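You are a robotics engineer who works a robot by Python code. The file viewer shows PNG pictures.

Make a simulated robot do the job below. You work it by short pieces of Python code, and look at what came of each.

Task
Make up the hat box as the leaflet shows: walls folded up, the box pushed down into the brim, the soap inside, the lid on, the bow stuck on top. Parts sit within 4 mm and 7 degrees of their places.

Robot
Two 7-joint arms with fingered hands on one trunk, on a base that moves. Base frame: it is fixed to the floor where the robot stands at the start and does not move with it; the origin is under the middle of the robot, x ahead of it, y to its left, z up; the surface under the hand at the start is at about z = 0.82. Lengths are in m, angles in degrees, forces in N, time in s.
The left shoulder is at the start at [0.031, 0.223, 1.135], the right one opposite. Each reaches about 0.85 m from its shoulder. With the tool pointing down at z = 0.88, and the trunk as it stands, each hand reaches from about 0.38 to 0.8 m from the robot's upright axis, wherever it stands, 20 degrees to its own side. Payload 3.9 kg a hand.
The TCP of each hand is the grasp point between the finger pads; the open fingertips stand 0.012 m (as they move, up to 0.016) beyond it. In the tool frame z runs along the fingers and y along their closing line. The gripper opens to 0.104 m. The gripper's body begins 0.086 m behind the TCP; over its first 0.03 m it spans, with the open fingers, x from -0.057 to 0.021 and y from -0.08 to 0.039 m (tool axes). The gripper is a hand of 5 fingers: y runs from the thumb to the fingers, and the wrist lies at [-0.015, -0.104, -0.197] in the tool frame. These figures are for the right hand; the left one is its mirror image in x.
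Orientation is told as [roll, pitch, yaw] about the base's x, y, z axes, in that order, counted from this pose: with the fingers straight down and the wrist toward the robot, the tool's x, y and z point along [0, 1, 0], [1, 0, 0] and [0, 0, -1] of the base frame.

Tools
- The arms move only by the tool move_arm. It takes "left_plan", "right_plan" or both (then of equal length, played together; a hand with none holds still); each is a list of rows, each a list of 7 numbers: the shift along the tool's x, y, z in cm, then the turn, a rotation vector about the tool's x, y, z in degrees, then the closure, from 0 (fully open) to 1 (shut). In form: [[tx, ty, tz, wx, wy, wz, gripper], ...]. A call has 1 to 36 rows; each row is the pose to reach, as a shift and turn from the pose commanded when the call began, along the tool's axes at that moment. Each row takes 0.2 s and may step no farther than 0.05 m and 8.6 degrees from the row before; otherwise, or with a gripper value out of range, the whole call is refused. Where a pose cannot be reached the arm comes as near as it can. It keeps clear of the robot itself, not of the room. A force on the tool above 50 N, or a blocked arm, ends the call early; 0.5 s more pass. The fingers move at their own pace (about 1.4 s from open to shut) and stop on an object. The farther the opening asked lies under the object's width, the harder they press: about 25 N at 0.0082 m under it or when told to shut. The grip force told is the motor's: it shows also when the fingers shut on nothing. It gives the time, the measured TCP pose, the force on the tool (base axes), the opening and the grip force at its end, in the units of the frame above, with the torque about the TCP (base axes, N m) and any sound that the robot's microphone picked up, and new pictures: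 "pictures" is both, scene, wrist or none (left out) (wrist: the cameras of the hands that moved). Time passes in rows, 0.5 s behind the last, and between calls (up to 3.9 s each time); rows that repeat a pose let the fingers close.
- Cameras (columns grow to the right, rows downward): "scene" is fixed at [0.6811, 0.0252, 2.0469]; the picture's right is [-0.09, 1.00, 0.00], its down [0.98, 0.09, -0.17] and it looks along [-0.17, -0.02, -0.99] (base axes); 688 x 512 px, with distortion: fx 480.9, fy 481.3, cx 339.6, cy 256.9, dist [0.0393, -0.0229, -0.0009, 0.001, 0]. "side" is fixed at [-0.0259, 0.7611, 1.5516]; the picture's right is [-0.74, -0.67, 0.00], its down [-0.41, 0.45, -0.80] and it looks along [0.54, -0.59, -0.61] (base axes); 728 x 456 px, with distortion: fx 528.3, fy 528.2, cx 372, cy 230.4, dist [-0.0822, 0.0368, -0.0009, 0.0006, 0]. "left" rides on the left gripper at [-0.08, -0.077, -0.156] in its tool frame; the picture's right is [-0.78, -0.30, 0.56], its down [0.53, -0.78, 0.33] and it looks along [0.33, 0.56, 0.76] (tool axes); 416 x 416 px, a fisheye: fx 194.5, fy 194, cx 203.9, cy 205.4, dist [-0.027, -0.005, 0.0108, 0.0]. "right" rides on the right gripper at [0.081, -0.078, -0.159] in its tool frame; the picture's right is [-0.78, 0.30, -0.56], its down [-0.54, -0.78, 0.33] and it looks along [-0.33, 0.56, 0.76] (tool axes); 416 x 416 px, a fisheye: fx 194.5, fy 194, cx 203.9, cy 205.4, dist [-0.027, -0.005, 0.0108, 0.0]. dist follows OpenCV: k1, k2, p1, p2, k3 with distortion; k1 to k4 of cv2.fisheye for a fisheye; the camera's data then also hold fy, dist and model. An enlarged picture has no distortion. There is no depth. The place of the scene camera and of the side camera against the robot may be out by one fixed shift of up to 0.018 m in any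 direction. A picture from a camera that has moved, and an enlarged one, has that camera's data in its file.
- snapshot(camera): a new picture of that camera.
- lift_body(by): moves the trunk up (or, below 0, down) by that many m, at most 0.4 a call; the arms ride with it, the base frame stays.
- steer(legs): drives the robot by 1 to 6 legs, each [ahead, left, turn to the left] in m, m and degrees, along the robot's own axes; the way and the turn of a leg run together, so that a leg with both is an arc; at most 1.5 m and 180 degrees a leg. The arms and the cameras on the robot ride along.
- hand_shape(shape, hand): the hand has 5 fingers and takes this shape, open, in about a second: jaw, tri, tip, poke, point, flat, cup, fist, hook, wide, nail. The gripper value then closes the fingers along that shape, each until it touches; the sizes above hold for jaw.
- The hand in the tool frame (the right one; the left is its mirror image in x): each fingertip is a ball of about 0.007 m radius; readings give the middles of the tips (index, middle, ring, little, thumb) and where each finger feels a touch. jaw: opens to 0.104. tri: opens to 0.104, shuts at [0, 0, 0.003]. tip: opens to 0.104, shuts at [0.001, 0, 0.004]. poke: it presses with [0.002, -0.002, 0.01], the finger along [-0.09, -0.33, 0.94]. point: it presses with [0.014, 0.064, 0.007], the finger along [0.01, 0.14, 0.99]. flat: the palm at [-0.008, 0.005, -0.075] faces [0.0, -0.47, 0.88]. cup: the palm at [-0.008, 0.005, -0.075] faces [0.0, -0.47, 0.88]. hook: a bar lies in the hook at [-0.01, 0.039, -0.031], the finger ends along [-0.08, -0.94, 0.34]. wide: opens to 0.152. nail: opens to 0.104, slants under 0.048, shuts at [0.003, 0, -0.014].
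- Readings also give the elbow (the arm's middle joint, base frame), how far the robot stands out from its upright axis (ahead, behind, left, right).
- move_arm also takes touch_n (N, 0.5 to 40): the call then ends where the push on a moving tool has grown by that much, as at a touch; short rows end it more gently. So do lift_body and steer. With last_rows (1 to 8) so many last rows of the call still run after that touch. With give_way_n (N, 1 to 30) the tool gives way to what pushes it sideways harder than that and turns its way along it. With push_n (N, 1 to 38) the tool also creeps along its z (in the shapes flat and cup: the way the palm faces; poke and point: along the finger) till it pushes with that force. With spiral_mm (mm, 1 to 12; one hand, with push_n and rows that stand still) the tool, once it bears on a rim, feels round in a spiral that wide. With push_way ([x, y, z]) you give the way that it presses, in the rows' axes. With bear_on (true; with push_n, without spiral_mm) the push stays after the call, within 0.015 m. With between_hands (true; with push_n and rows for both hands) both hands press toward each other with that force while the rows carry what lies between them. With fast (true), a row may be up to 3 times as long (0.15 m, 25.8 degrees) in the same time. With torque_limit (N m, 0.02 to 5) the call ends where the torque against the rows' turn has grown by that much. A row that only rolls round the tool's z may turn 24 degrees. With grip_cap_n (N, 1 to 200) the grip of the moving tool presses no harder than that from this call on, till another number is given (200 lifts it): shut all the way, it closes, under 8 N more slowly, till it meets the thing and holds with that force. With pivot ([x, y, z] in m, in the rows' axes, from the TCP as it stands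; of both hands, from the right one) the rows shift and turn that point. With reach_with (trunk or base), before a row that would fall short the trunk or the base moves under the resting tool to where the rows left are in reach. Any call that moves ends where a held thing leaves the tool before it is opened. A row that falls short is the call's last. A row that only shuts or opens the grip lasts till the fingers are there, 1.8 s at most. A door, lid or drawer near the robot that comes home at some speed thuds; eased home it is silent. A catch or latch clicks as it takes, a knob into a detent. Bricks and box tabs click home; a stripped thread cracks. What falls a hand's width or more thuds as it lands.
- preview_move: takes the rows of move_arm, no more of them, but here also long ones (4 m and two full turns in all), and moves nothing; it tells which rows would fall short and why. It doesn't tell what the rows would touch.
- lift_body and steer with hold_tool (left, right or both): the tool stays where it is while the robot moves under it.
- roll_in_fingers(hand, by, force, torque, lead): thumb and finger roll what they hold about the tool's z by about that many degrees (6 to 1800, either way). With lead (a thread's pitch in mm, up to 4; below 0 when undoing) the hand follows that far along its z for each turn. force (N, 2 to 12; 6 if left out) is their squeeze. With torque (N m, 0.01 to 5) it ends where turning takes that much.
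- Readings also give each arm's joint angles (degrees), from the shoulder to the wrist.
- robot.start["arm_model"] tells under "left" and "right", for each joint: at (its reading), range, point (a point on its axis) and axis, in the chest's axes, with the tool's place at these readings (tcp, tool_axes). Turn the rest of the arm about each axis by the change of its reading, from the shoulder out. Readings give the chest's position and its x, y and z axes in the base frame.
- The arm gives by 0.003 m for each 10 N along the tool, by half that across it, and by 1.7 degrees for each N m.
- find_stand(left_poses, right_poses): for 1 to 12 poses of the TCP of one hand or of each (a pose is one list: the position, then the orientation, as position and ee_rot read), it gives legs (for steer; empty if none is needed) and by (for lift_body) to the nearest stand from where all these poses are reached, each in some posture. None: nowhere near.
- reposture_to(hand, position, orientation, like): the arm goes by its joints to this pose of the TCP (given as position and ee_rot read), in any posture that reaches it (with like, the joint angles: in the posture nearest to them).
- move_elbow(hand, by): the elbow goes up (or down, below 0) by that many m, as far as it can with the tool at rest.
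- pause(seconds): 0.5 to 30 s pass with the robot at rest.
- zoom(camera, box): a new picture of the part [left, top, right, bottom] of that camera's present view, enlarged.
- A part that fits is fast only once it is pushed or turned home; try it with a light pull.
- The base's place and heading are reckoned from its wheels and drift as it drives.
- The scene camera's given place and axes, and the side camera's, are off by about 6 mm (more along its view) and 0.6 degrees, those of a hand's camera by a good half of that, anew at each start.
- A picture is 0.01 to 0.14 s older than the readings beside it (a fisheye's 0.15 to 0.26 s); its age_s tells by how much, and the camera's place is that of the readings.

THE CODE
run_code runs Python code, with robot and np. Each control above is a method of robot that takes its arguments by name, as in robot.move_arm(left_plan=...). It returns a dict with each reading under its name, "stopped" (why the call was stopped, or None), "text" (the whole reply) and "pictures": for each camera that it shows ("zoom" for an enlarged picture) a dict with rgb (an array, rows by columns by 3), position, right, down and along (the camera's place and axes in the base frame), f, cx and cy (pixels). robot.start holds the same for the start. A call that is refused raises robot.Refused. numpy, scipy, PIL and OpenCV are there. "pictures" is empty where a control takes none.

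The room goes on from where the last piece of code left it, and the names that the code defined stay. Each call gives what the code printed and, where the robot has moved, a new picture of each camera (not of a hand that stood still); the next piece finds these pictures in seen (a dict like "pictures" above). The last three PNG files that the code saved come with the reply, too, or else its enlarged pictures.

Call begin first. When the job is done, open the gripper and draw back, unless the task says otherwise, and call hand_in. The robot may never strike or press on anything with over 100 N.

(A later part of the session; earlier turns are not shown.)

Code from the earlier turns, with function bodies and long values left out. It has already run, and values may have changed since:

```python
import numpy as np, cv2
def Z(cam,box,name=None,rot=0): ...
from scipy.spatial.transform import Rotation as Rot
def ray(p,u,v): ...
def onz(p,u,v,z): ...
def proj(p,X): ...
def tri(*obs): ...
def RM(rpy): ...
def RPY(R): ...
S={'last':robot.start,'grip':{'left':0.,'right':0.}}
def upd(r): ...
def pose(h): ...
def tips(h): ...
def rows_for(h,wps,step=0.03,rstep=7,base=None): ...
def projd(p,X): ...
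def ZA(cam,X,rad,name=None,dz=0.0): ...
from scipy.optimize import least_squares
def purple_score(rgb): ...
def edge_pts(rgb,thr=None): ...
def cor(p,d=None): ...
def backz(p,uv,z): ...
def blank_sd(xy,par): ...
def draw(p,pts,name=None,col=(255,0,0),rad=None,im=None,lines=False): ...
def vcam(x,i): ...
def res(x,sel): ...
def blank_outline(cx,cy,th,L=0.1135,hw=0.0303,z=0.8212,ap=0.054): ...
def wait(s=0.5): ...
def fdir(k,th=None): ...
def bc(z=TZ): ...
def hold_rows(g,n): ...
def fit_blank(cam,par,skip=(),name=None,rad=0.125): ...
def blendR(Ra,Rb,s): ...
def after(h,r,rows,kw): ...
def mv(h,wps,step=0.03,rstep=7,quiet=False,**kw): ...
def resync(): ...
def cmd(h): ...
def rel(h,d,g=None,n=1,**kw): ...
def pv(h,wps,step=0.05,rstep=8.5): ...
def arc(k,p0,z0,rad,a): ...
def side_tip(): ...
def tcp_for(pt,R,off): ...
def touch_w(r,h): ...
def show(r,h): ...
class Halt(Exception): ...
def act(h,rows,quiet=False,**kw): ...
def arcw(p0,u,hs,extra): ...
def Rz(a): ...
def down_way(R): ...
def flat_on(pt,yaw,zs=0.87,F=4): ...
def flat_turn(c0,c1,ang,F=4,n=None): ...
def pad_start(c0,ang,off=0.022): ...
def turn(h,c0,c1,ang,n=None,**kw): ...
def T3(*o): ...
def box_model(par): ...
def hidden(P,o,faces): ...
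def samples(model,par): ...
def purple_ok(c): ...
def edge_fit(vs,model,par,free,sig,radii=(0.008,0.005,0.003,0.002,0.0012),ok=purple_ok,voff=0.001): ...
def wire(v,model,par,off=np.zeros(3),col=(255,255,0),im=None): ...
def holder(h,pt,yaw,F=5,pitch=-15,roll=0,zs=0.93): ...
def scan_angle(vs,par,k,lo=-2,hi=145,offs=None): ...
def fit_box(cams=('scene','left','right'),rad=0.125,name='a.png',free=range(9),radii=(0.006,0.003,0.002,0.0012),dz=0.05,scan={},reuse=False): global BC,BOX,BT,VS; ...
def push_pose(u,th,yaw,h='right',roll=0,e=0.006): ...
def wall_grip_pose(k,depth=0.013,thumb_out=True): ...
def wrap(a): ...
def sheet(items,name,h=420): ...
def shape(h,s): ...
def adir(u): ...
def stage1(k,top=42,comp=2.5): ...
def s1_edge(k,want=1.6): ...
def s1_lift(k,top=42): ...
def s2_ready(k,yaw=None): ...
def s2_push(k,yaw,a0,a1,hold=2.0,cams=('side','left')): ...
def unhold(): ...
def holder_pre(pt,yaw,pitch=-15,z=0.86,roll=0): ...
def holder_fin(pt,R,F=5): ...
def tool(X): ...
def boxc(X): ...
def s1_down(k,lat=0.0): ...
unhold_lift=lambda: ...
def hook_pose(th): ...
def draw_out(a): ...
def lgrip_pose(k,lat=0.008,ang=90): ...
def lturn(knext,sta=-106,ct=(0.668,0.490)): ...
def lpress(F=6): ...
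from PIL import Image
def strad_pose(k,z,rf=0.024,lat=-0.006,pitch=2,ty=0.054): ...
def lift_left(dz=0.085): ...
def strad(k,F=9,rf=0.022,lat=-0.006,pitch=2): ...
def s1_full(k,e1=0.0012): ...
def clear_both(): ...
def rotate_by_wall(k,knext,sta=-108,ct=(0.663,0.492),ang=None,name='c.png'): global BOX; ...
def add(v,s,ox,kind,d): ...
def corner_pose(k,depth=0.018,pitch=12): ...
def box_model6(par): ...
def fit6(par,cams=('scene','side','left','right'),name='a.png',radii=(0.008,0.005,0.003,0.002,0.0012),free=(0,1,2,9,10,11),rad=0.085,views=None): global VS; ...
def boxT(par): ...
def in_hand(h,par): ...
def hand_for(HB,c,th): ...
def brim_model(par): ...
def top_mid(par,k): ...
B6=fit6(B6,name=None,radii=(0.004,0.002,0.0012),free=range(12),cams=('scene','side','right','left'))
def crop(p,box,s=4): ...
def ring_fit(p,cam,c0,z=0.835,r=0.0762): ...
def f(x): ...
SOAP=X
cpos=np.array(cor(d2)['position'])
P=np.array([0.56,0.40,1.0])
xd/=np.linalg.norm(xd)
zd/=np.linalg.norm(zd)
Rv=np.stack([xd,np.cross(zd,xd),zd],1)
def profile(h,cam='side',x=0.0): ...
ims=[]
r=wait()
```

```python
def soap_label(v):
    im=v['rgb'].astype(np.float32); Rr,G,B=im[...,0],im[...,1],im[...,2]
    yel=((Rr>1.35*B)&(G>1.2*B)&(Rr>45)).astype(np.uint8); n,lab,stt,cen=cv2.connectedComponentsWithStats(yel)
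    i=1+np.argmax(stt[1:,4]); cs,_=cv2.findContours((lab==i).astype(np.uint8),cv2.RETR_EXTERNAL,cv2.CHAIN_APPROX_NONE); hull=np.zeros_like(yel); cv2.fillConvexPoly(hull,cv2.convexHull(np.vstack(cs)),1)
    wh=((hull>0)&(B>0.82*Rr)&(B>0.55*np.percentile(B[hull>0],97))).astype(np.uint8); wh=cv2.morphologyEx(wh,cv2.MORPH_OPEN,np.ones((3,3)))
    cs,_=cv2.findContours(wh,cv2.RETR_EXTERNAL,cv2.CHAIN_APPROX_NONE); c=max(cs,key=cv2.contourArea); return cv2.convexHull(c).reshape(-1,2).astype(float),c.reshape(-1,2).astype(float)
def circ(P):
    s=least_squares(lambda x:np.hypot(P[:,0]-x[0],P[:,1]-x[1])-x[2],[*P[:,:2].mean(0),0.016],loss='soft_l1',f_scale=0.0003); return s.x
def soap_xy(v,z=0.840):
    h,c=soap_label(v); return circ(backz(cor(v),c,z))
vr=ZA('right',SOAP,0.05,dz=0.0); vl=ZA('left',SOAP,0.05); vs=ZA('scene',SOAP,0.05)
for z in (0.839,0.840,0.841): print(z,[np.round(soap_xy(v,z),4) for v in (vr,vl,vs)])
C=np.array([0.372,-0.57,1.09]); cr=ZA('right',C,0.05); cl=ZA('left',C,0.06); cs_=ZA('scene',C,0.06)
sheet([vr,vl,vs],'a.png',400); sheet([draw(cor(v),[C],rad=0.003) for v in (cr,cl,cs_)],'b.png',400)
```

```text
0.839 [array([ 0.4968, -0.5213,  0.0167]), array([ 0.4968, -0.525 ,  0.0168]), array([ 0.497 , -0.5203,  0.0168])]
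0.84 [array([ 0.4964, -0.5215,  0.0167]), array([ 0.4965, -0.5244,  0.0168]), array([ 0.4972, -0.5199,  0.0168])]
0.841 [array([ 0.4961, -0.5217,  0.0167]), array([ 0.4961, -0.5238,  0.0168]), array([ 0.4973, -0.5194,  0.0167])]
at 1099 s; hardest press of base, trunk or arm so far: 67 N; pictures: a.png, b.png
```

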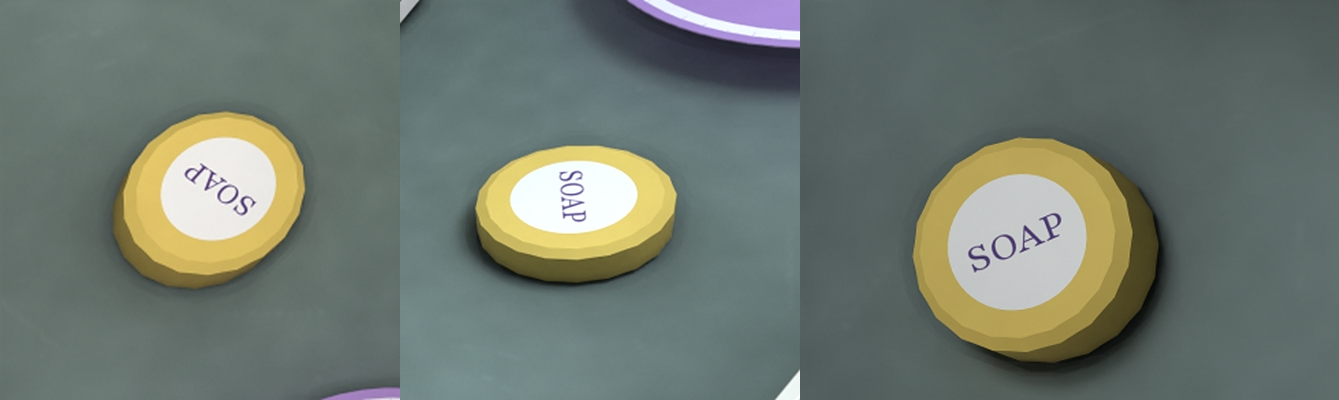

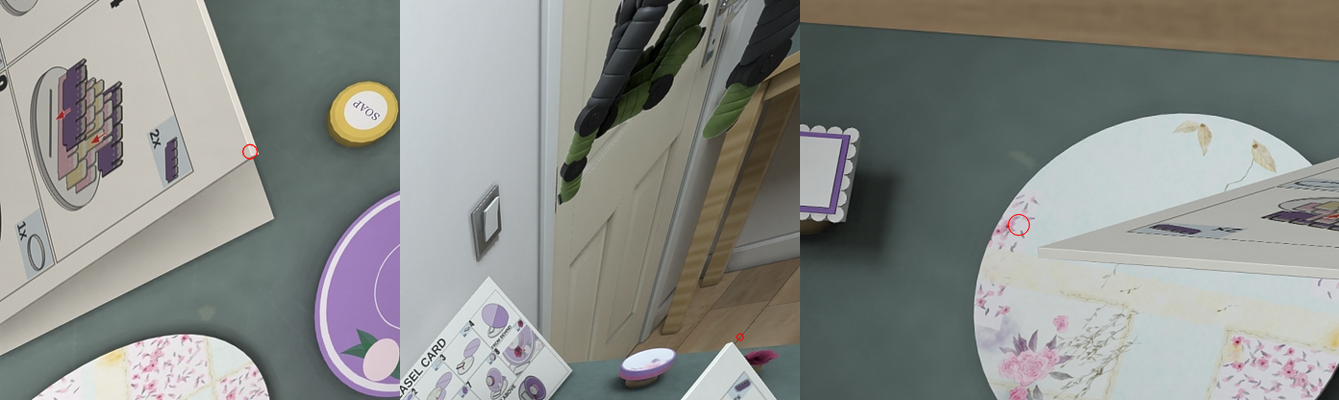

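```python
def rect_pts(A,B,C,D,n=40):
    A,B,C,D=map(np.array,(A,B,C,D)); s=np.linspace(0,1,n)[:,None,None]; t=np.linspace(0,1,n)[None,:,None]
    return ((A*(1-s)+B*s)*(1-t)+(D*(1-s)+C*s)*t).reshape(-1,3)
LEAF={'cake':rect_pts([0.225,-0.154,0.82],[0.23,-0.575,0.82],[0.378,-0.573,1.088],[0.375,-0.155,1.088]),
      'hat':rect_pts([0.594,0.088,0.82],[0.582,-0.341,0.82],[0.725,-0.338,1.09],[0.746,0.08,1.09]),
      'easel':rect_pts([0.593,-0.439,0.82],[0.59,-0.87,0.82],[0.745,-0.87,1.09],[0.749,-0.435,1.09])}
def clear(h,p=None,R=None,el=None,quiet=False):
    if p is None: p,R=pose(h)
    sx=1 if h=='right' else -1; T=lambda v:p+R@(np.array(v)*[sx,1,1])
    el=np.array(S['last'][h+'_elbow']) if el is None else el; wr=T([-0.015,-0.104,-0.197])
    parts={'cam':([T([0.081,-0.078,-0.159])],0.028),'palm':(np.linspace(T([-0.017,0.0,-0.075]),wr,6),0.048),'wrist':([wr],0.058),'fore':(np.linspace(wr,el,10),0.052),'elbow':([el],0.068)}
    out={}
    for k,(P,rr) in parts.items():
        out[k]=min((float(np.min(np.linalg.norm(np.array(P)[:,None]-L[None],axis=2)))-rr,n) for n,L in LEAF.items())
    if not quiet: print(h,'clear',{k:(round(v[0],3),v[1]) for k,v in out.items()})
    return min(v[0] for v in out.values())
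SP=np.array([0.4964,-0.5217])
r=mv('right',[([0.53,-0.58,1.20],[0,0,85],0.25)]); wait(); clear('right'); print(S['last']['right_joint angles'])
for z in (1.10,1.0,0.92):
    r=mv('right',[([0.525,-0.56,z],[0,0,90],None,4)]); wait()
    if clear('right')<0.025: raise Halt('near')
print(S['last']['right_joint angles'],S['last']['chest position']); clear('left')
vr=ZA('right',SOAP,0.05); print(soap_xy(vr)); sheet([vr],'a.png',400)
```

```text
right t 1102.0 p [0.5308, -0.5786, 1.2001] rot [0.2, -0.2, 84.9] F [0.1, -0.1, 0.3] w 0.0776 gf 0.0 el [ 0.3  -0.78  1.23] 
right clear {'cam': (0.261, 'cake'), 'palm': (0.205, 'cake'), 'wrist': (0.307, 'cake'), 'fore': (0.203, 'cake'), 'elbow': (0.19, 'cake')}
[86.8, 39.2, -48.4, 72.2, 104.5, -102.2, -44.9]
right t 1103.8 p [0.5268, -0.5574, 1.1009] rot [0.1, 0.0, 90.0] F [0.4, 0.6, -0.3] w 0.0776 gf 0.1 el [ 0.29 -0.78  1.17] 
right clear {'cam': (0.167, 'cake'), 'palm': (0.138, 'cake'), 'wrist': (0.222, 'cake'), 'fore': (0.161, 'cake'), 'elbow': (0.177, 'cake')}
right t 1105.4 p [0.5259, -0.5588, 0.9982] rot [0.1, 0.0, 90.0] F [-0.1, 0.6, -0.5] w 0.0776 gf 0.0 el [ 0.27 -0.79  1.13] 
right clear {'cam': (0.088, 'cake'), 'palm': (0.117, 'cake'), 'wrist': (0.157, 'cake'), 'fore': (0.121, 'cake'), 'elbow': (0.179, 'cake')}
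right t 1107.1 p [0.5264, -0.5578, 0.9207] rot [0.1, -0.1, 90.0] F [0.6, -0.2, -0.9] w 0.0776 gf 0.0 el [ 0.26 -0.78  1.1 ] 
right clear {'cam': (0.066, 'cake'), 'palm': (0.081, 'easel'), 'wrist': (0.131, 'cake'), 'fore': (0.097, 'cake'), 'elbow': (0.167, 'cake')}
[57.0, 40.8, -53.9, 76.7, 96.1, -78.9, -64.8] [0.0018, -0.3598, 1.2308]
left clear {'cam': (0.28, 'cake'), 'palm': (0.21, 'cake'), 'wrist': (0.289, 'cake'), 'fore': (0.265, 'cake'), 'elbow': (0.288, 'cake')}
[ 0.4924 -0.5216  0.0167]
at 1108 s; hardest press of base, trunk or arm so far: 67 N; pictures: scene, right, side, a.png
```

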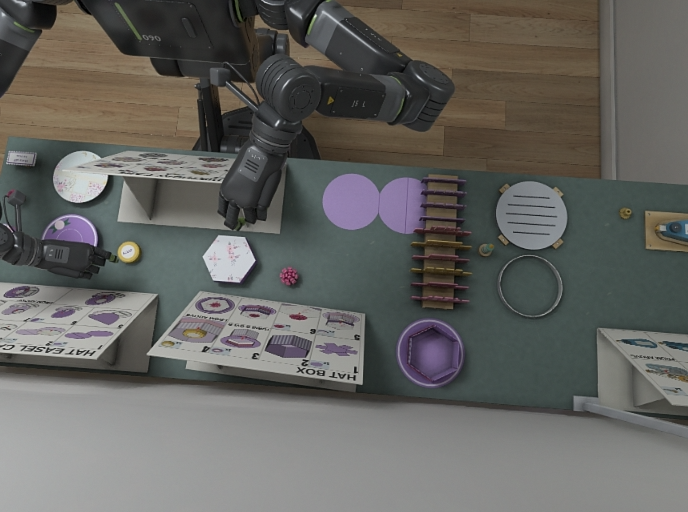

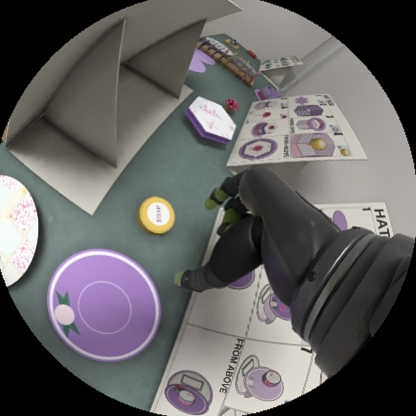

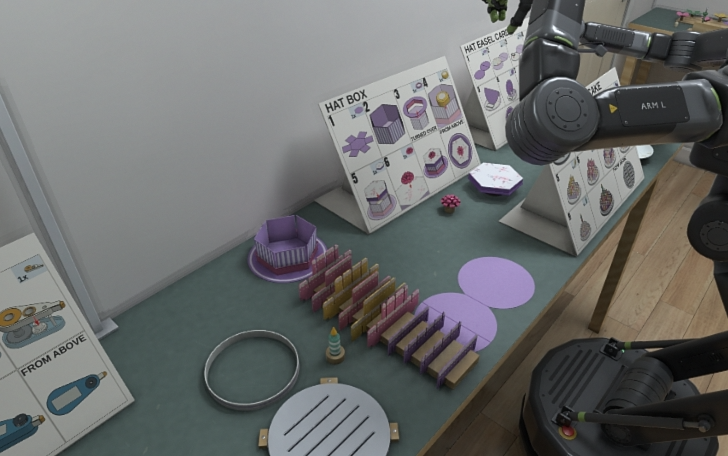

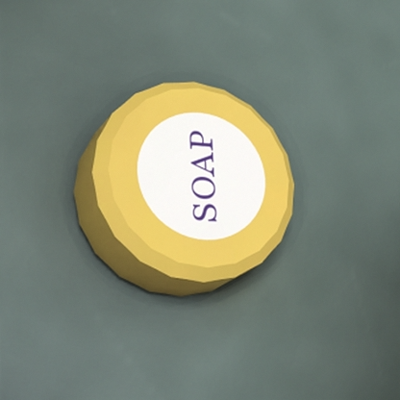

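```python
SP=np.array([0.4924,-0.5216]); Rs=RM([-10,0,90]); OFF=[0,0,0.0035]
p=tcp_for(np.r_[SP,0.868],Rs,OFF); print(clear('right',p,Rs))
r=mv('right',[([0.51,-0.535,0.885],None,0.32,4),(p,Rs,None,5)]); r=wait(); clear('right')
vr=ZA('right',SOAP,0.04); x=soap_xy(vr); print(x,tips('right')[[0,4]]); sheet([draw(cor(vr),[np.r_[x[:2],0.84]])],'a.png',400)
```

```text
right clear {'cam': (0.021, 'cake'), 'palm': (0.062, 'cake'), 'wrist': (0.052, 'cake'), 'fore': (0.048, 'cake'), 'elbow': (0.167, 'cake')}
0.02100347985384011
right t 1109.8 p [0.492, -0.5227, 0.8716] rot [-10.3, -0.1, 89.9] F [-0.5, -0.5, 0.2] w 0.0732 gf 0.1 el [ 0.22 -0.8   1.07] 
right clear {'cam': (0.022, 'cake'), 'palm': (0.062, 'cake'), 'wrist': (0.052, 'cake'), 'fore': (0.049, 'cake'), 'elbow': (0.195, 'cake')}
[ 0.4917 -0.5195  0.0168] [[ 0.4925 -0.4803  0.8678]
 [ 0.4925 -0.5651  0.8685]]
at 1110 s; hardest press of base, trunk or arm so far: 67 N; pictures: scene, right, side, a.png
```

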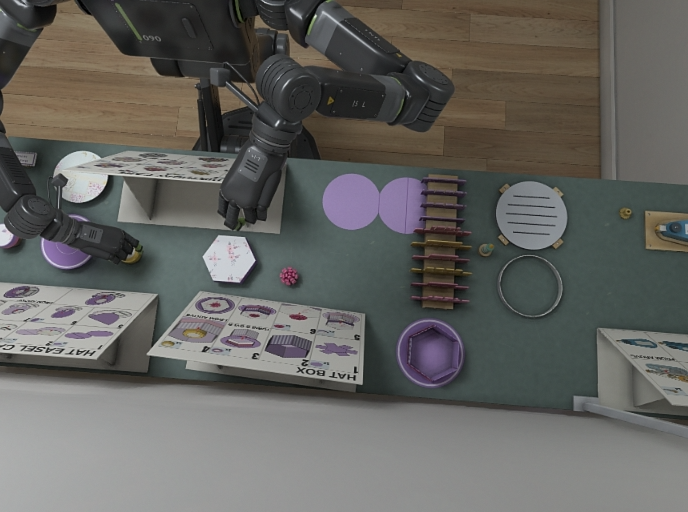

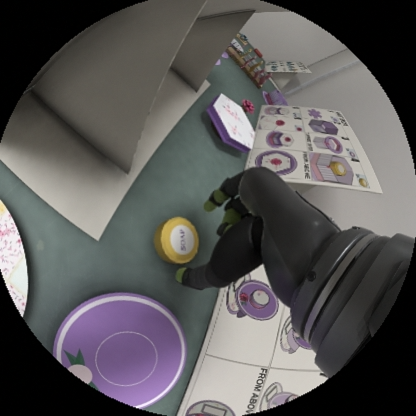

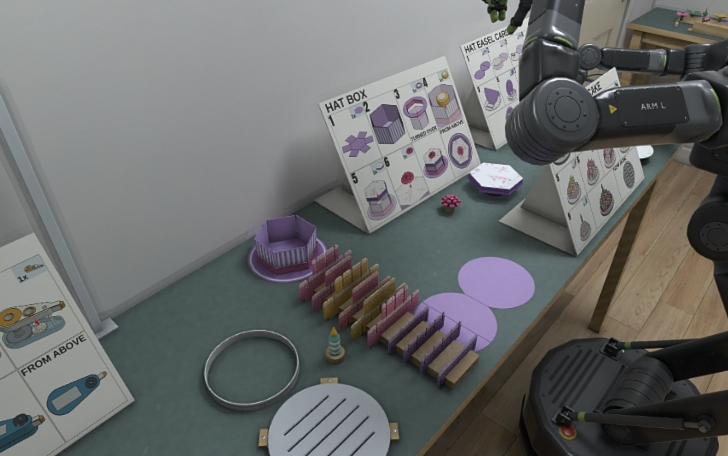

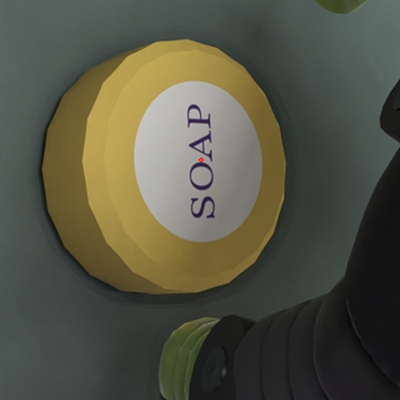

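```python
SP=np.array([0.4920,-0.5198]); p=tcp_for(np.r_[SP,0.832],Rs,OFF)
r=mv('right',[(p,Rs,None,9)],touch_n=3); r=wait(); show(r,'right'); clear('right')
vr=ZA('right',SOAP-[0,0,0.015],0.05); x=soap_xy(vr); print(x,tips('right')[[0,4]]); sheet([draw(cor(vr),[np.r_[x[:2],0.84],*tips('right')[[0,4]]]),ZA('left',SOAP-[0,0,0.015],0.05,dz=0.03)],'a.png',560)
```

```text
right t 1112.5 p [0.4915, -0.5199, 0.837] rot [-10.2, -0.1, 89.9] F [-0.7, 0.6, 0.5] w 0.0732 gf 0.0 el [ 0.22 -0.8   1.06] 
right t 1113.0 p [0.4913, -0.5197, 0.8369] rot [-10.2, -0.1, 89.9] F [-0.03, 0.2, -0.33] w 0.0732 gf 0.2 el [ 0.22 -0.8   1.06] 
right clear {'cam': (0.034, 'cake'), 'palm': (0.071, 'cake'), 'wrist': (0.061, 'cake'), 'fore': (0.053, 'cake'), 'elbow': (0.187, 'cake')}
[ 0.4927 -0.5208  0.0165] [[ 0.4917 -0.4773  0.8332]
 [ 0.4917 -0.5621  0.8339]]
at 1113 s; hardest press of base, trunk or arm so far: 67 N; pictures: scene, right, side, a.png
```

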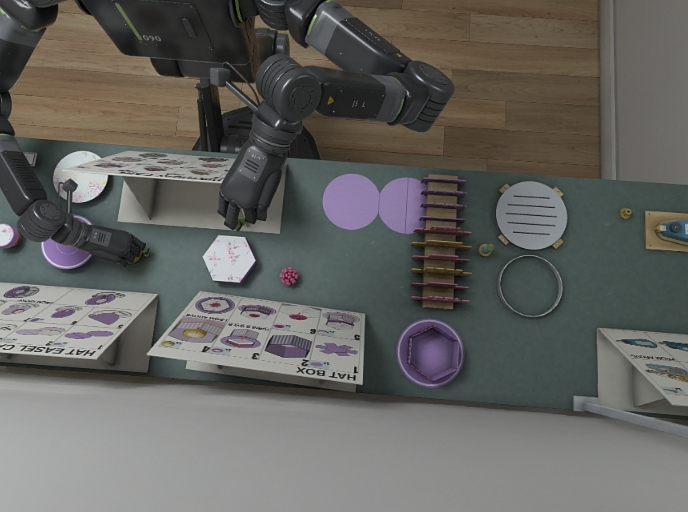

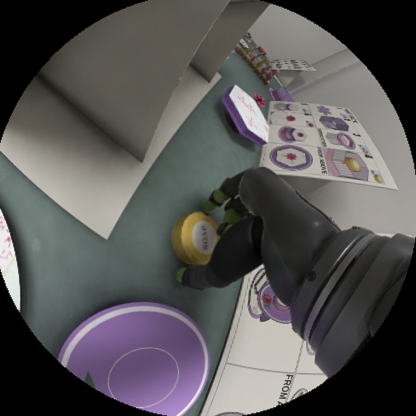

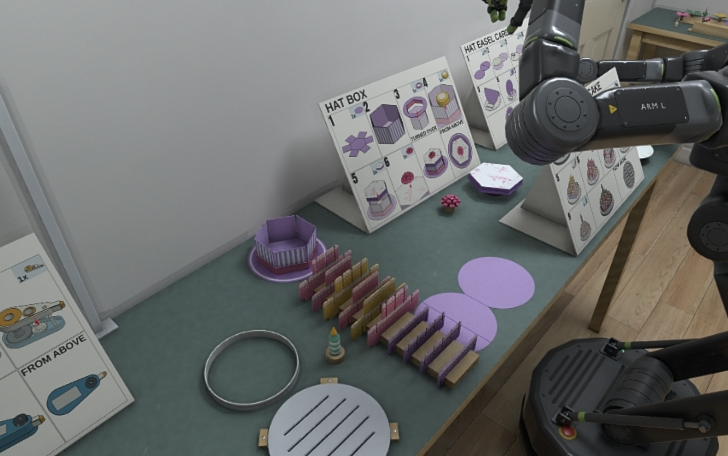

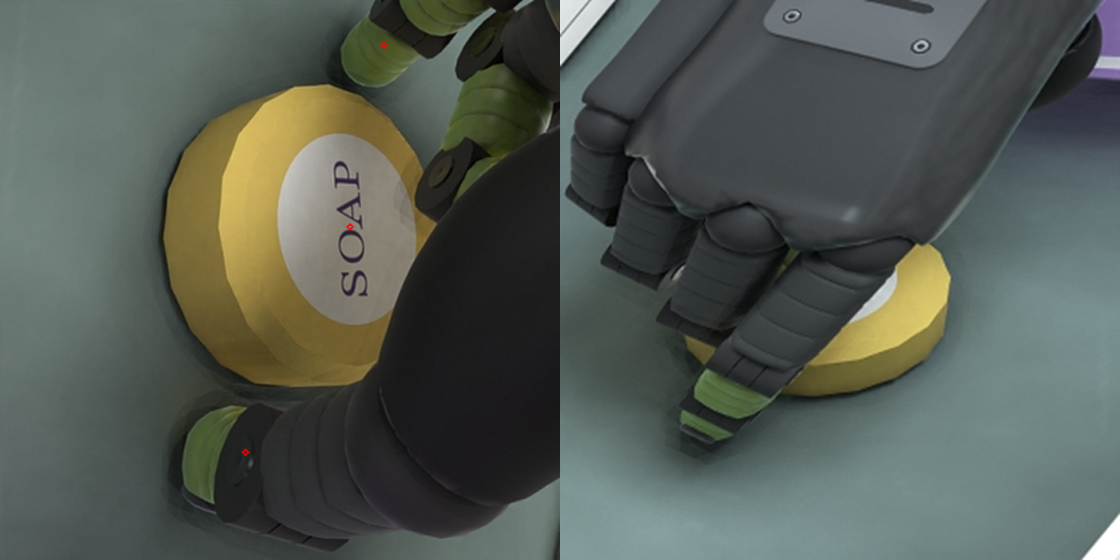

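```python
rel('right',[0.0015,-0.0005,0],n=2,quiet=True)
mv('right',[(None,None,0.45,1)],grip_cap_n=7,quiet=True); mv('right',[(None,None,0.62,1)],quiet=True); r=wait(1); show(r,'right'); print(r['right_fingertips'],touch_w(r,'right'))
PG=pose('right'); vg=ZA('right',SOAP-[0,0,0.015],0.05); xg=soap_xy(vg); print(xg)
if r['right_finger_force']>3:
    r=rel('right',[0.005,-0.003,0.025],n=6); r=wait(1); show(r,'right')
    vr=ZA('right',SOAP+[0,0,0.01],0.05); sheet([vg,vr,ZA('left',SOAP,0.05,dz=0.04)],'a.png',560)
```

```text
right t 1117.1 p [0.4932, -0.5206, 0.8357] rot [-10.2, -0.1, 89.9] F [-0.27, 0.12, 0.13] w 0.048 gf 6.9 el [ 0.22 -0.8   1.06] 
    touch [[0.0002, 0.0264, 0.0042], None, None, None, [0.0003, -0.0276, 0.002]]
[[-0.0004, 0.0304, 0.0033], [-0.0096, -0.0028, -0.0576], [-0.0251, -0.006, -0.0652], [-0.0366, -0.0064, -0.0709], [0.0001, -0.033, 0.0037]] [array([ 0.4938, -0.4942,  0.8316]), None, None, None, array([ 0.4932, -0.5482,  0.8336])]
[ 0.4914 -0.5212  0.0166]
right t 1118.7 p [0.4985, -0.523, 0.8612] rot [-10.2, -0.1, 89.9] F [0.7, 0.0, -0.5] w 0.048 gf 6.8 el [ 0.23 -0.8   1.07] 
    touch [[-0.0004, 0.0263, 0.0047], None, None, None, [-0.0001, -0.0278, 0.0026]]
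right t 1119.7 p [0.4985, -0.5229, 0.8607] rot [-10.2, -0.1, 89.9] F [-0.1, 0.17, -0.76] w 0.048 gf 7.1 el [ 0.23 -0.8   1.07] 
    touch [[-0.0005, 0.0259, 0.0044], None, None, None, [0.0001, -0.027, 0.003]]
at 1120 s; hardest press of base, trunk or arm so far: 67 N; pictures: scene, right, side, a.png
```

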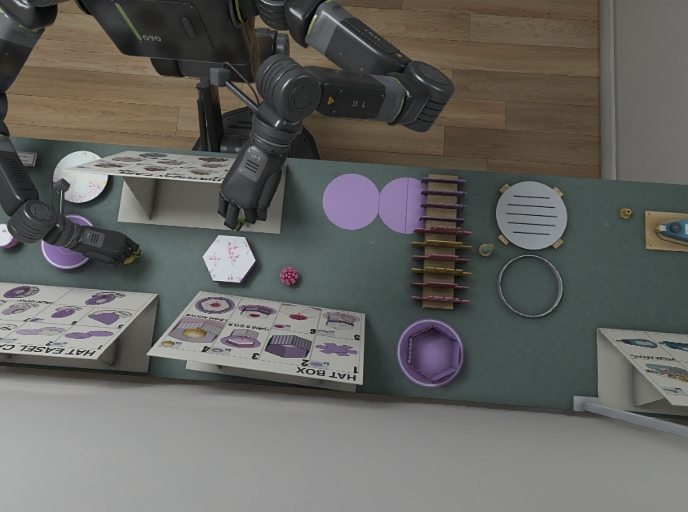

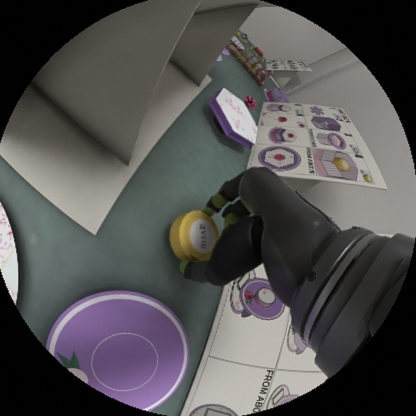

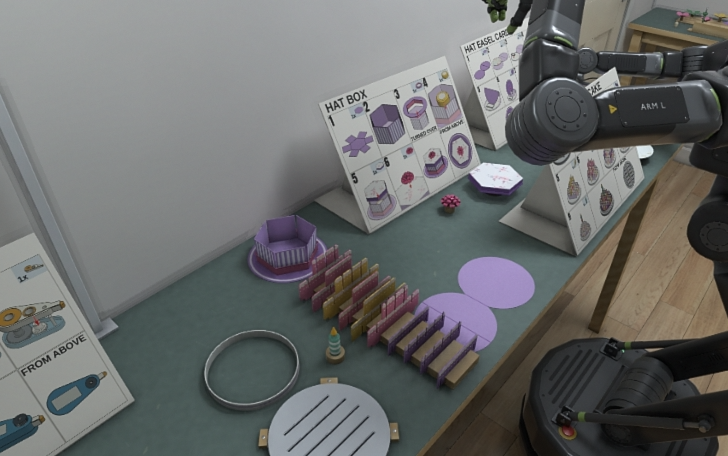

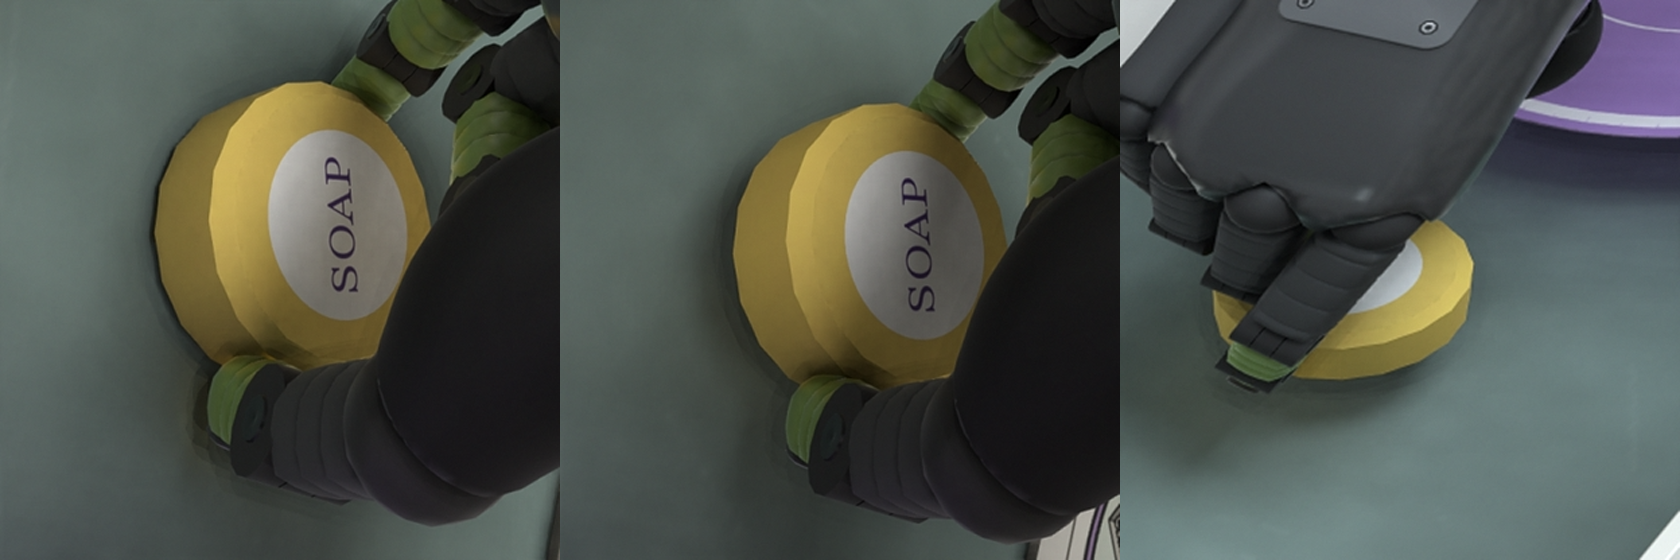

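```python
for z in (0.92,1.0,1.1,1.2): clear('right',np.array([0.535,-0.56,z]),Rs)
mv('right',[([0.535,-0.555,0.90],None,None,5)],quiet=True)
for z in (1.0,1.1,1.21):
    r=mv('right',[([0.535,-0.56,z],None,None,5)],quiet=True); wait()
    if clear('right')<0.02: raise Halt('near')
r=mv('right',[([0.53,-0.57,1.22],RM([-10,0,60]),None,8)]); r=wait(); print(r['right_joint angles'],r['right_elbow'],r['left_elbow'],r['left_position'],r['chest position'])
```

```text
right clear {'cam': (0.058, 'cake'), 'palm': (0.087, 'easel'), 'wrist': (0.109, 'cake'), 'fore': (0.09, 'cake'), 'elbow': (0.185, 'cake')}
right clear {'cam': (0.07, 'cake'), 'palm': (0.109, 'cake'), 'wrist': (0.139, 'cake'), 'fore': (0.104, 'cake'), 'elbow': (0.185, 'cake')}
right clear {'cam': (0.147, 'cake'), 'palm': (0.136, 'cake'), 'wrist': (0.208, 'cake'), 'fore': (0.132, 'cake'), 'elbow': (0.185, 'cake')}
right clear {'cam': (0.239, 'cake'), 'palm': (0.2, 'cake'), 'wrist': (0.292, 'cake'), 'fore': (0.155, 'cake'), 'elbow': (0.185, 'cake')}
right clear {'cam': (0.07, 'cake'), 'palm': (0.108, 'cake'), 'wrist': (0.139, 'cake'), 'fore': (0.119, 'cake'), 'elbow': (0.199, 'cake')}
right clear {'cam': (0.147, 'cake'), 'palm': (0.137, 'cake'), 'wrist': (0.208, 'cake'), 'fore': (0.161, 'cake'), 'elbow': (0.189, 'cake')}
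right clear {'cam': (0.248, 'cake'), 'palm': (0.208, 'cake'), 'wrist': (0.3, 'cake'), 'fore': (0.202, 'cake'), 'elbow': (0.19, 'cake')}
right t 1128.9 p [0.5307, -0.5694, 1.2188] rot [-10.0, 0.0, 60.2] F [0.8, -0.1, 0.1] w 0.0478 gf 6.7 el [ 0.28 -0.81  1.23] 
    touch [[-0.0001, 0.0264, 0.0042], None, None, None, [-0.0002, -0.027, 0.0031]]
[88.2, 46.1, -50.5, 92.3, 90.7, -89.6, -17.6] [0.2791, -0.808, 1.2339] [0.2244, 0.1352, 1.2312] [0.4664, -0.1499, 1.2587] [0.0013, -0.3591, 1.2294]
at 1129 s; hardest press of base, trunk or arm so far: 67 N; pictures: scene, right, side
```

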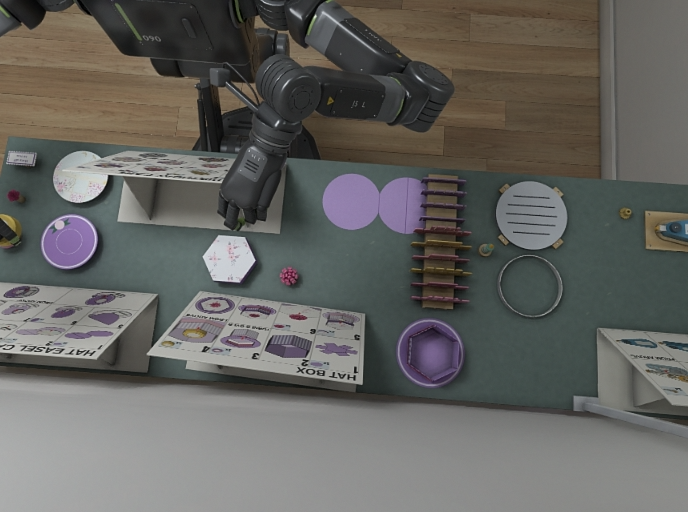

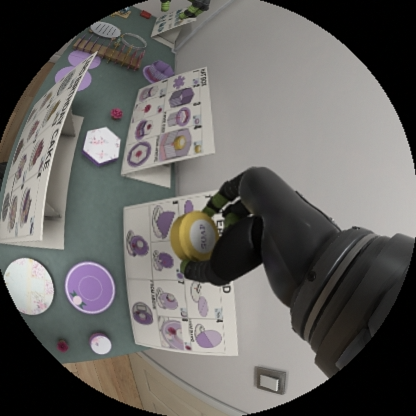

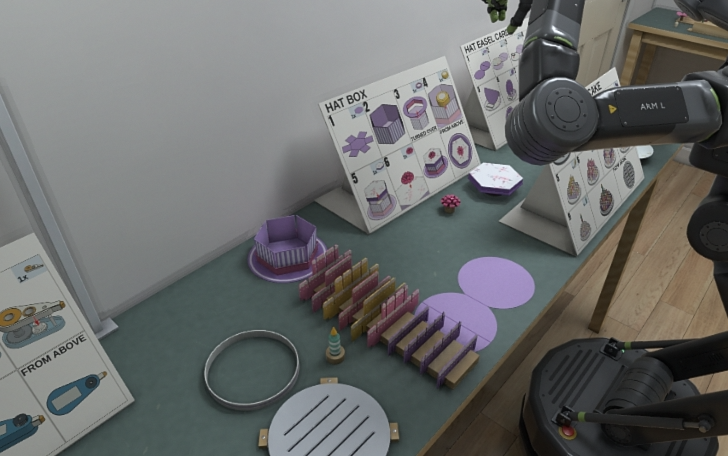

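```python
r=upd(robot.steer(legs=[[0,0.66,0],[0.055,0.11,0]])); print(r['stopped'],r['robot x, y, heading'],r['right_elbow'],r['left_elbow'])
r=wait(); resync(); show(r,'right'); show(r,'left')
```

```text
None [0.0782, 0.3987, 0.5] [0.332, -0.0442, 1.2319] [0.2667, 0.8949, 1.2308]
right t 1135.3 p [0.5836, 0.1965, 1.2196] rot [-9.9, 0.1, 60.7] F [0.02, -0.09, -0.1] w 0.0478 gf 7.2 el [ 0.33 -0.04  1.23] 
    touch [[0.0004, 0.0256, 0.0032], None, None, None, [-0.0004, -0.0272, 0.0032]]
left t 1135.3 p [0.5131, 0.6154, 1.2589] rot [0.2, -14.8, -24.4] F [0.13, -0.18, 0.29] w 0.0277 gf 0.1 el [0.27 0.89 1.23]
at 1135 s; hardest press of base, trunk or arm so far: 67 N; pictures: scene, right, left, side
```

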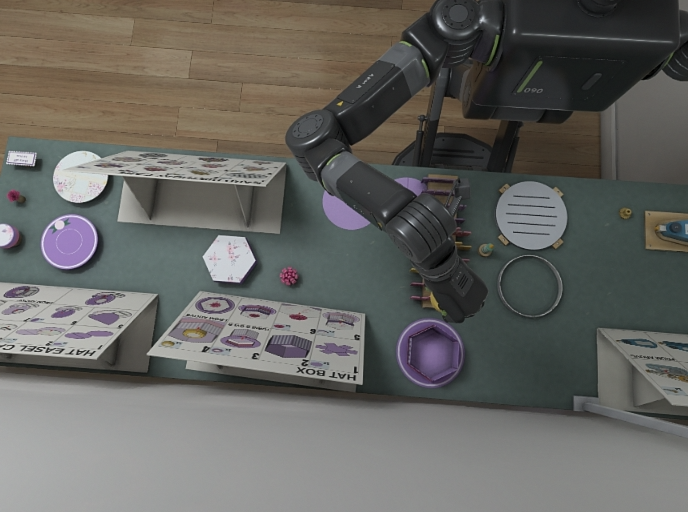

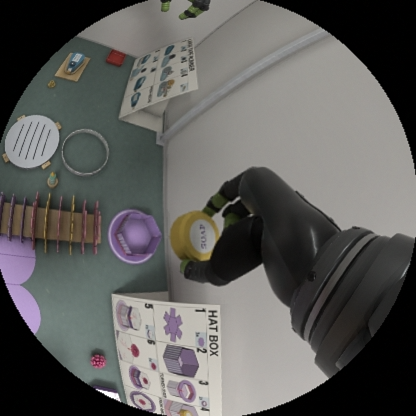

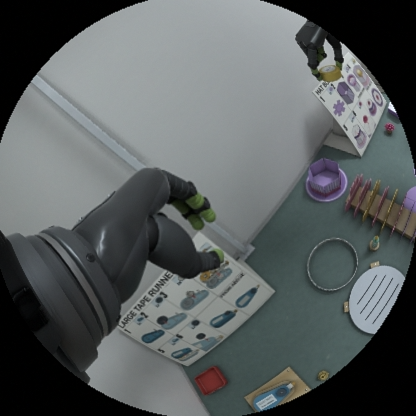

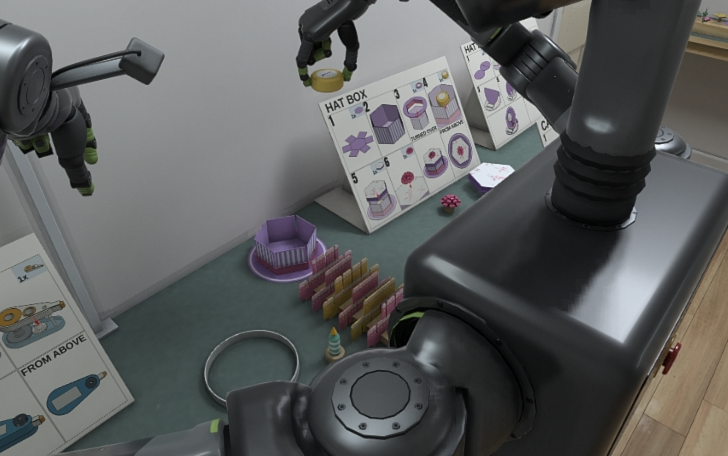

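```python
Rh=RM([-10,0,60])
mv('right',[([0.64,0.27,1.16],Rh,None,6)],quiet=True)
r=upd(robot.lift_body(by=-0.08)); resync(); print(r['stopped'],r['right_position'],r['right_elbow'])
r=mv('right',[([0.672,0.255,0.95],Rh,None,10)]); clear('right')
shape('left','fist')
r=mv('left',[([0.60,0.56,1.08],[0,-10,-45],None),([0.67,0.44,1.02],[0,-15,-70],None)]); r=wait(1); show(r,'right')
for c in ('scene','side','left','right'):
    x=fit6(B6.copy(),cams=(c,),name=None,free=(0,1,2),radii=(0.010,0.006,0.003,0.0015))
x=fit6(B6.copy(),name='a.png',free=(0,1,2),radii=(0.010,0.006,0.003,0.0015))
```

```text
None [0.6378, 0.2698, 1.0808] [0.3939, 0.0314, 1.0883]
right t 1141.3 p [0.6733, 0.2556, 0.9492] rot [-10.0, 0.2, 59.9] F [-1.3, -0.3, -0.3] w 0.0478 gf 7.2 el [0.37 0.02 1.03] 
    touch [[0.0002, 0.0258, 0.0044], None, None, None, [0.0, -0.027, 0.0025]]
right clear {'cam': (0.212, 'hat'), 'palm': (0.113, 'hat'), 'wrist': (0.12, 'hat'), 'fore': (0.126, 'hat'), 'elbow': (0.114, 'cake')}
left t 1146.2 p [0.6683, 0.4397, 1.0199] rot [0.1, -15.0, -70.3] F [0.0, 0.3, -0.8] w 0.0959 gf 0.1 el [0.4  0.73 1.05] 
right t 1147.2 p [0.6725, 0.2551, 0.9501] rot [-9.9, 0.1, 59.9] F [-0.24, -0.21, -0.38] w 0.0478 gf 7.3 el [0.37 0.02 1.03] 
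    touch [[0.0001, 0.0259, 0.0034], None, None, None, [-0.0003, -0.027, 0.0028]]
box6 [0.6781 0.252  0.8209] th -150.3 tilt [-0.4 -0.8] angles [87.9 86.6 87.6 88.8 89.6 89.3] [104] [[-0.0, 0.0, -0.1]]
box6 [0.6764 0.2526 0.8209] th -150.0 tilt [-0.4 -0.8] angles [87.9 86.6 87.6 88.8 89.6 89.3] [152] [[-0.0, 0.0, 0.0]]
box6 [0.6772 0.2464 0.8209] th -150.0 tilt [-0.4 -0.8] angles [87.9 86.6 87.6 88.8 89.6 89.3] [161] [[-0.0, -0.0, 0.2]]
box6 [0.6789 0.2447 0.8209] th -150.2 tilt [-0.4 -0.8] angles [87.9 86.6 87.6 88.8 89.6 89.3] [122] [[0.0, -0.0, -0.6]]
box6 [0.6777 0.2498 0.8209] th -150.1 tilt [-0.4 -0.8] angles [87.9 86.6 87.6 88.8 89.6 89.3] [96, 146, 151, 75] [[0.2, 1.6, 0.2], [0.0, 1.6, -1.2], [-0.3, -1.7, 0.8], [0.1, -1.6, -0.1]]
at 1147 s; hardest press of base, trunk or arm so far: 67 N; pictures: scene, right, left, side, a.png
```

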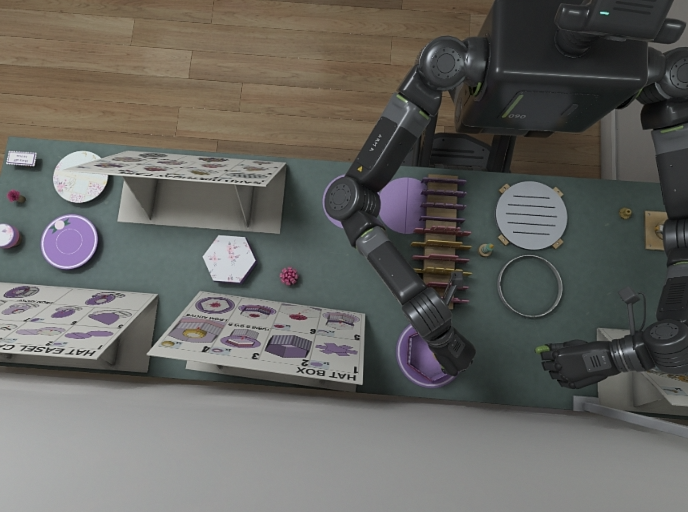

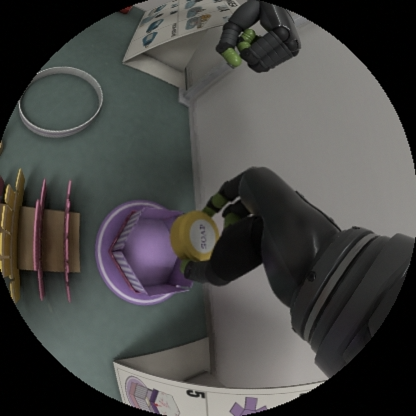

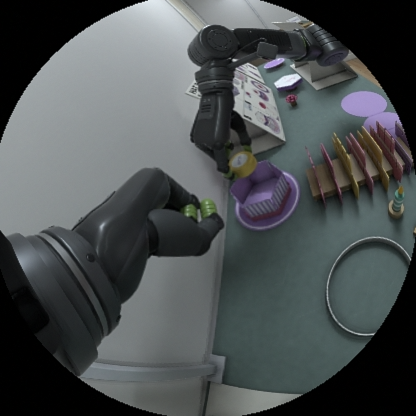

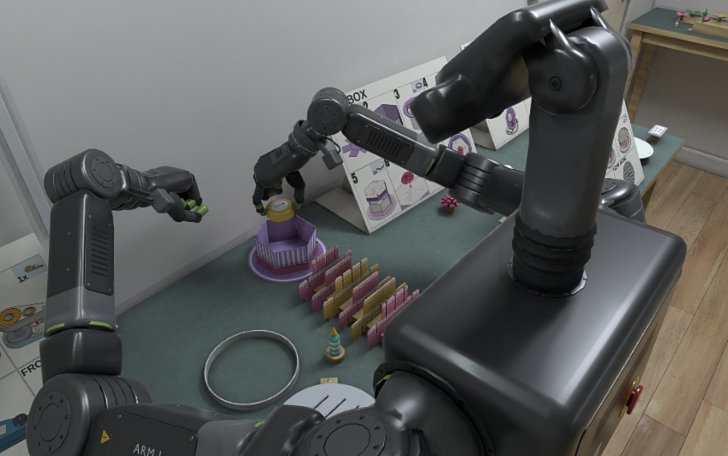

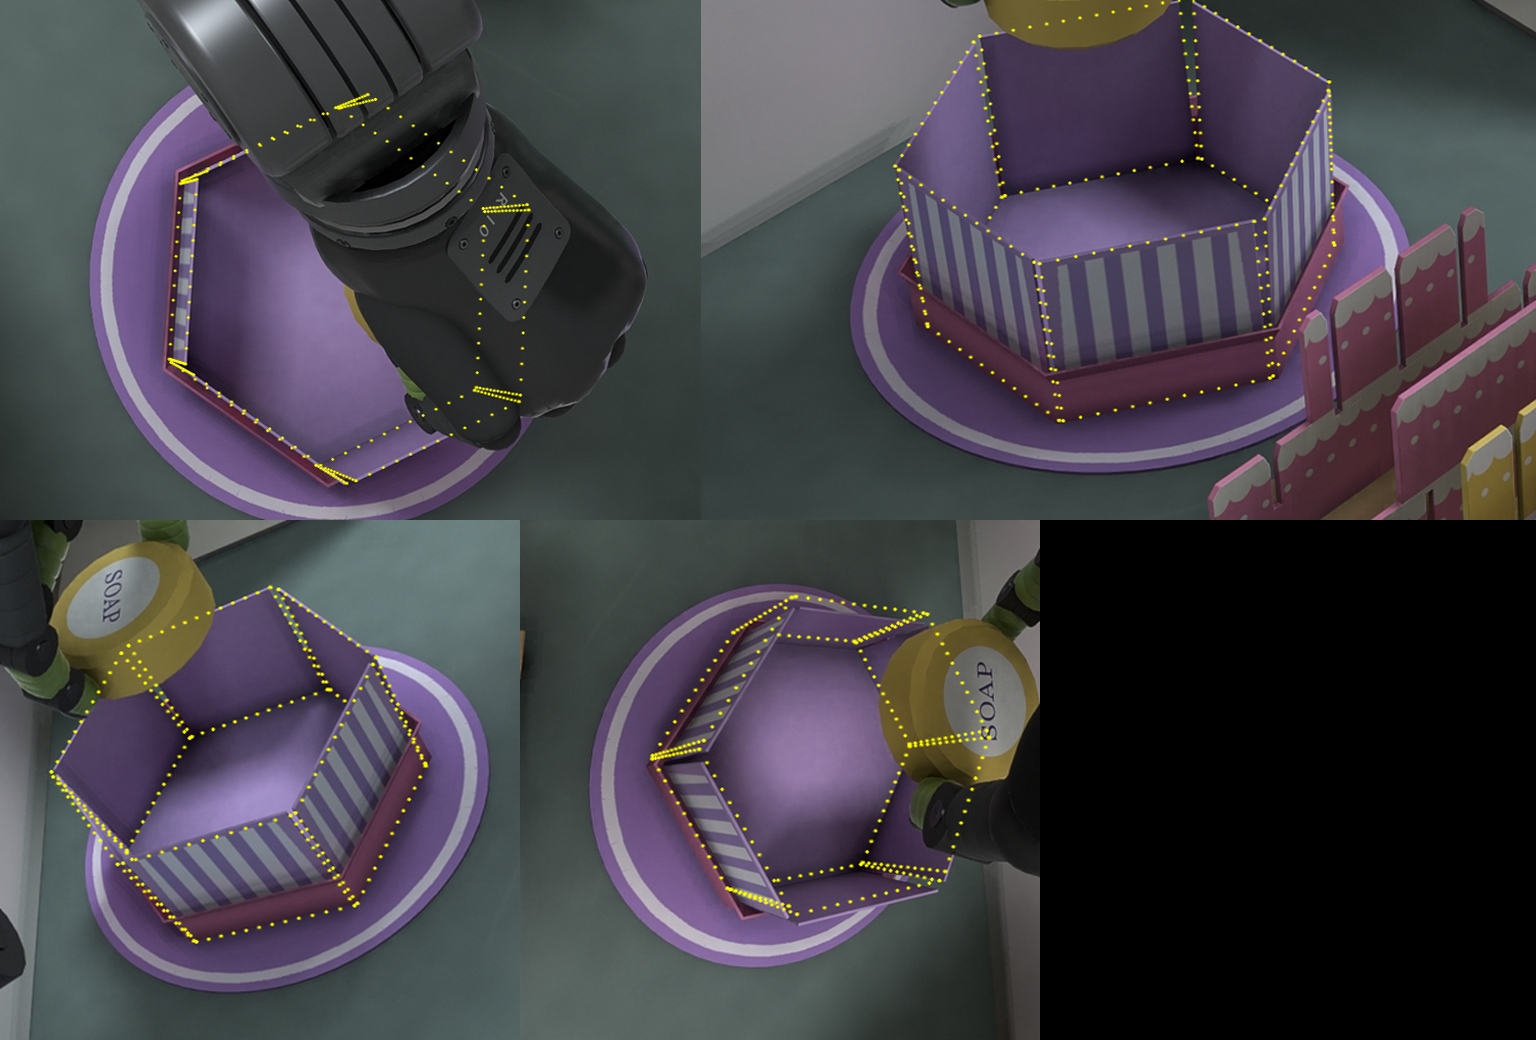

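```python
def shift_fixed(d):
    for c in ('scene','side'):
        p=robot.snapshot(camera=c)['pictures'][c]; M=np.array([p['right'],p['down'],p['along']]).T
        # CAL is applied in the axes of the picture at hand (zoom or full), so keep a separate world shift
    DRIFT[:]+=d
DRIFT=np.zeros(3); cor0=cor
def cor(p,d=None):
    q=cor0(p,d)
    if p['cam'] in ('scene','side'): q['position']=q['position']+DRIFT
    return q
DRIFT[:]=[0.0005,-0.0066,0]; B6[:2]+=DRIFT[:2]
B6=fit6(B6,name=None,free=(0,1,2),radii=(0.004,0.002,0.0012),views=VS)
def soap_pose(views,x0):
    obs=[(cor(v),soap_label(v)[1][::3]) for v in views]
    def f(x):
        n=Rot.from_rotvec([x[3],x[4],0]).apply([0,0,1]); out=[]
        for q,c in obs:
            d=(c[:,0:1]-q['cx'])/q['f']*np.array(q['right'])+(c[:,1:2]-q['cy'])/q['f']*np.array(q['down'])+np.array(q['along']); o=q['position']
            P=o+d*(((x[:3]-o)@n)/(d@n))[:,None]; out.append((np.linalg.norm(P-x[:3],axis=1)-0.0167)/0.0003)
        return np.concatenate(out)
    s=least_squares(f,np.r_[x0,0,0],loss='cauchy',x_scale=[.001,.001,.001,.02,.02]); return s.x,np.median(np.abs(s.fun))
p,R=pose('right'); g=p+R@[0,0,0.0035]+[0,0,0.008]
vv=[ZA(c,g-[0,0,0.015],0.035,dz=0.02) for c in ('right','left','side')]
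for sel in ([0],[1],[2],[0,1,2]):
    x,e=soap_pose([vv[i] for i in sel],g); print(sel,np.round(x[:3]-g,4),np.round(np.degrees(x[3:]),1),e)
sheet(vv,'a.png',400)
```

```text
box6 [0.6782 0.2453 0.8209] th -150.1 tilt [-0.4 -0.8] angles [87.9 86.6 87.6 88.8 89.6 89.3] [104, 150, 153, 119] [[0.3, 0.1, -0.0], [-0.4, 0.2, -0.6], [-0.2, 0.3, -0.7], [0.3, -0.5, -0.5]]
[0] [-0.0008 -0.0013 -0.0002] [-0.5 -0.7] 0.15258926252945348
[1] [-0.0011 -0.0005 -0.0005] [-0.8 -0.7] 0.24107207601831626
[2] [-0.0066  0.0028  0.0042] [-0.4 -0.9] 0.14532540946436923
[0, 1, 2] [-0.0005 -0.0013 -0.0007] [-0.7 -1.2] 0.47763455820205514
at 1147 s; hardest press of base, trunk or arm so far: 67 N; pictures: a.png
```

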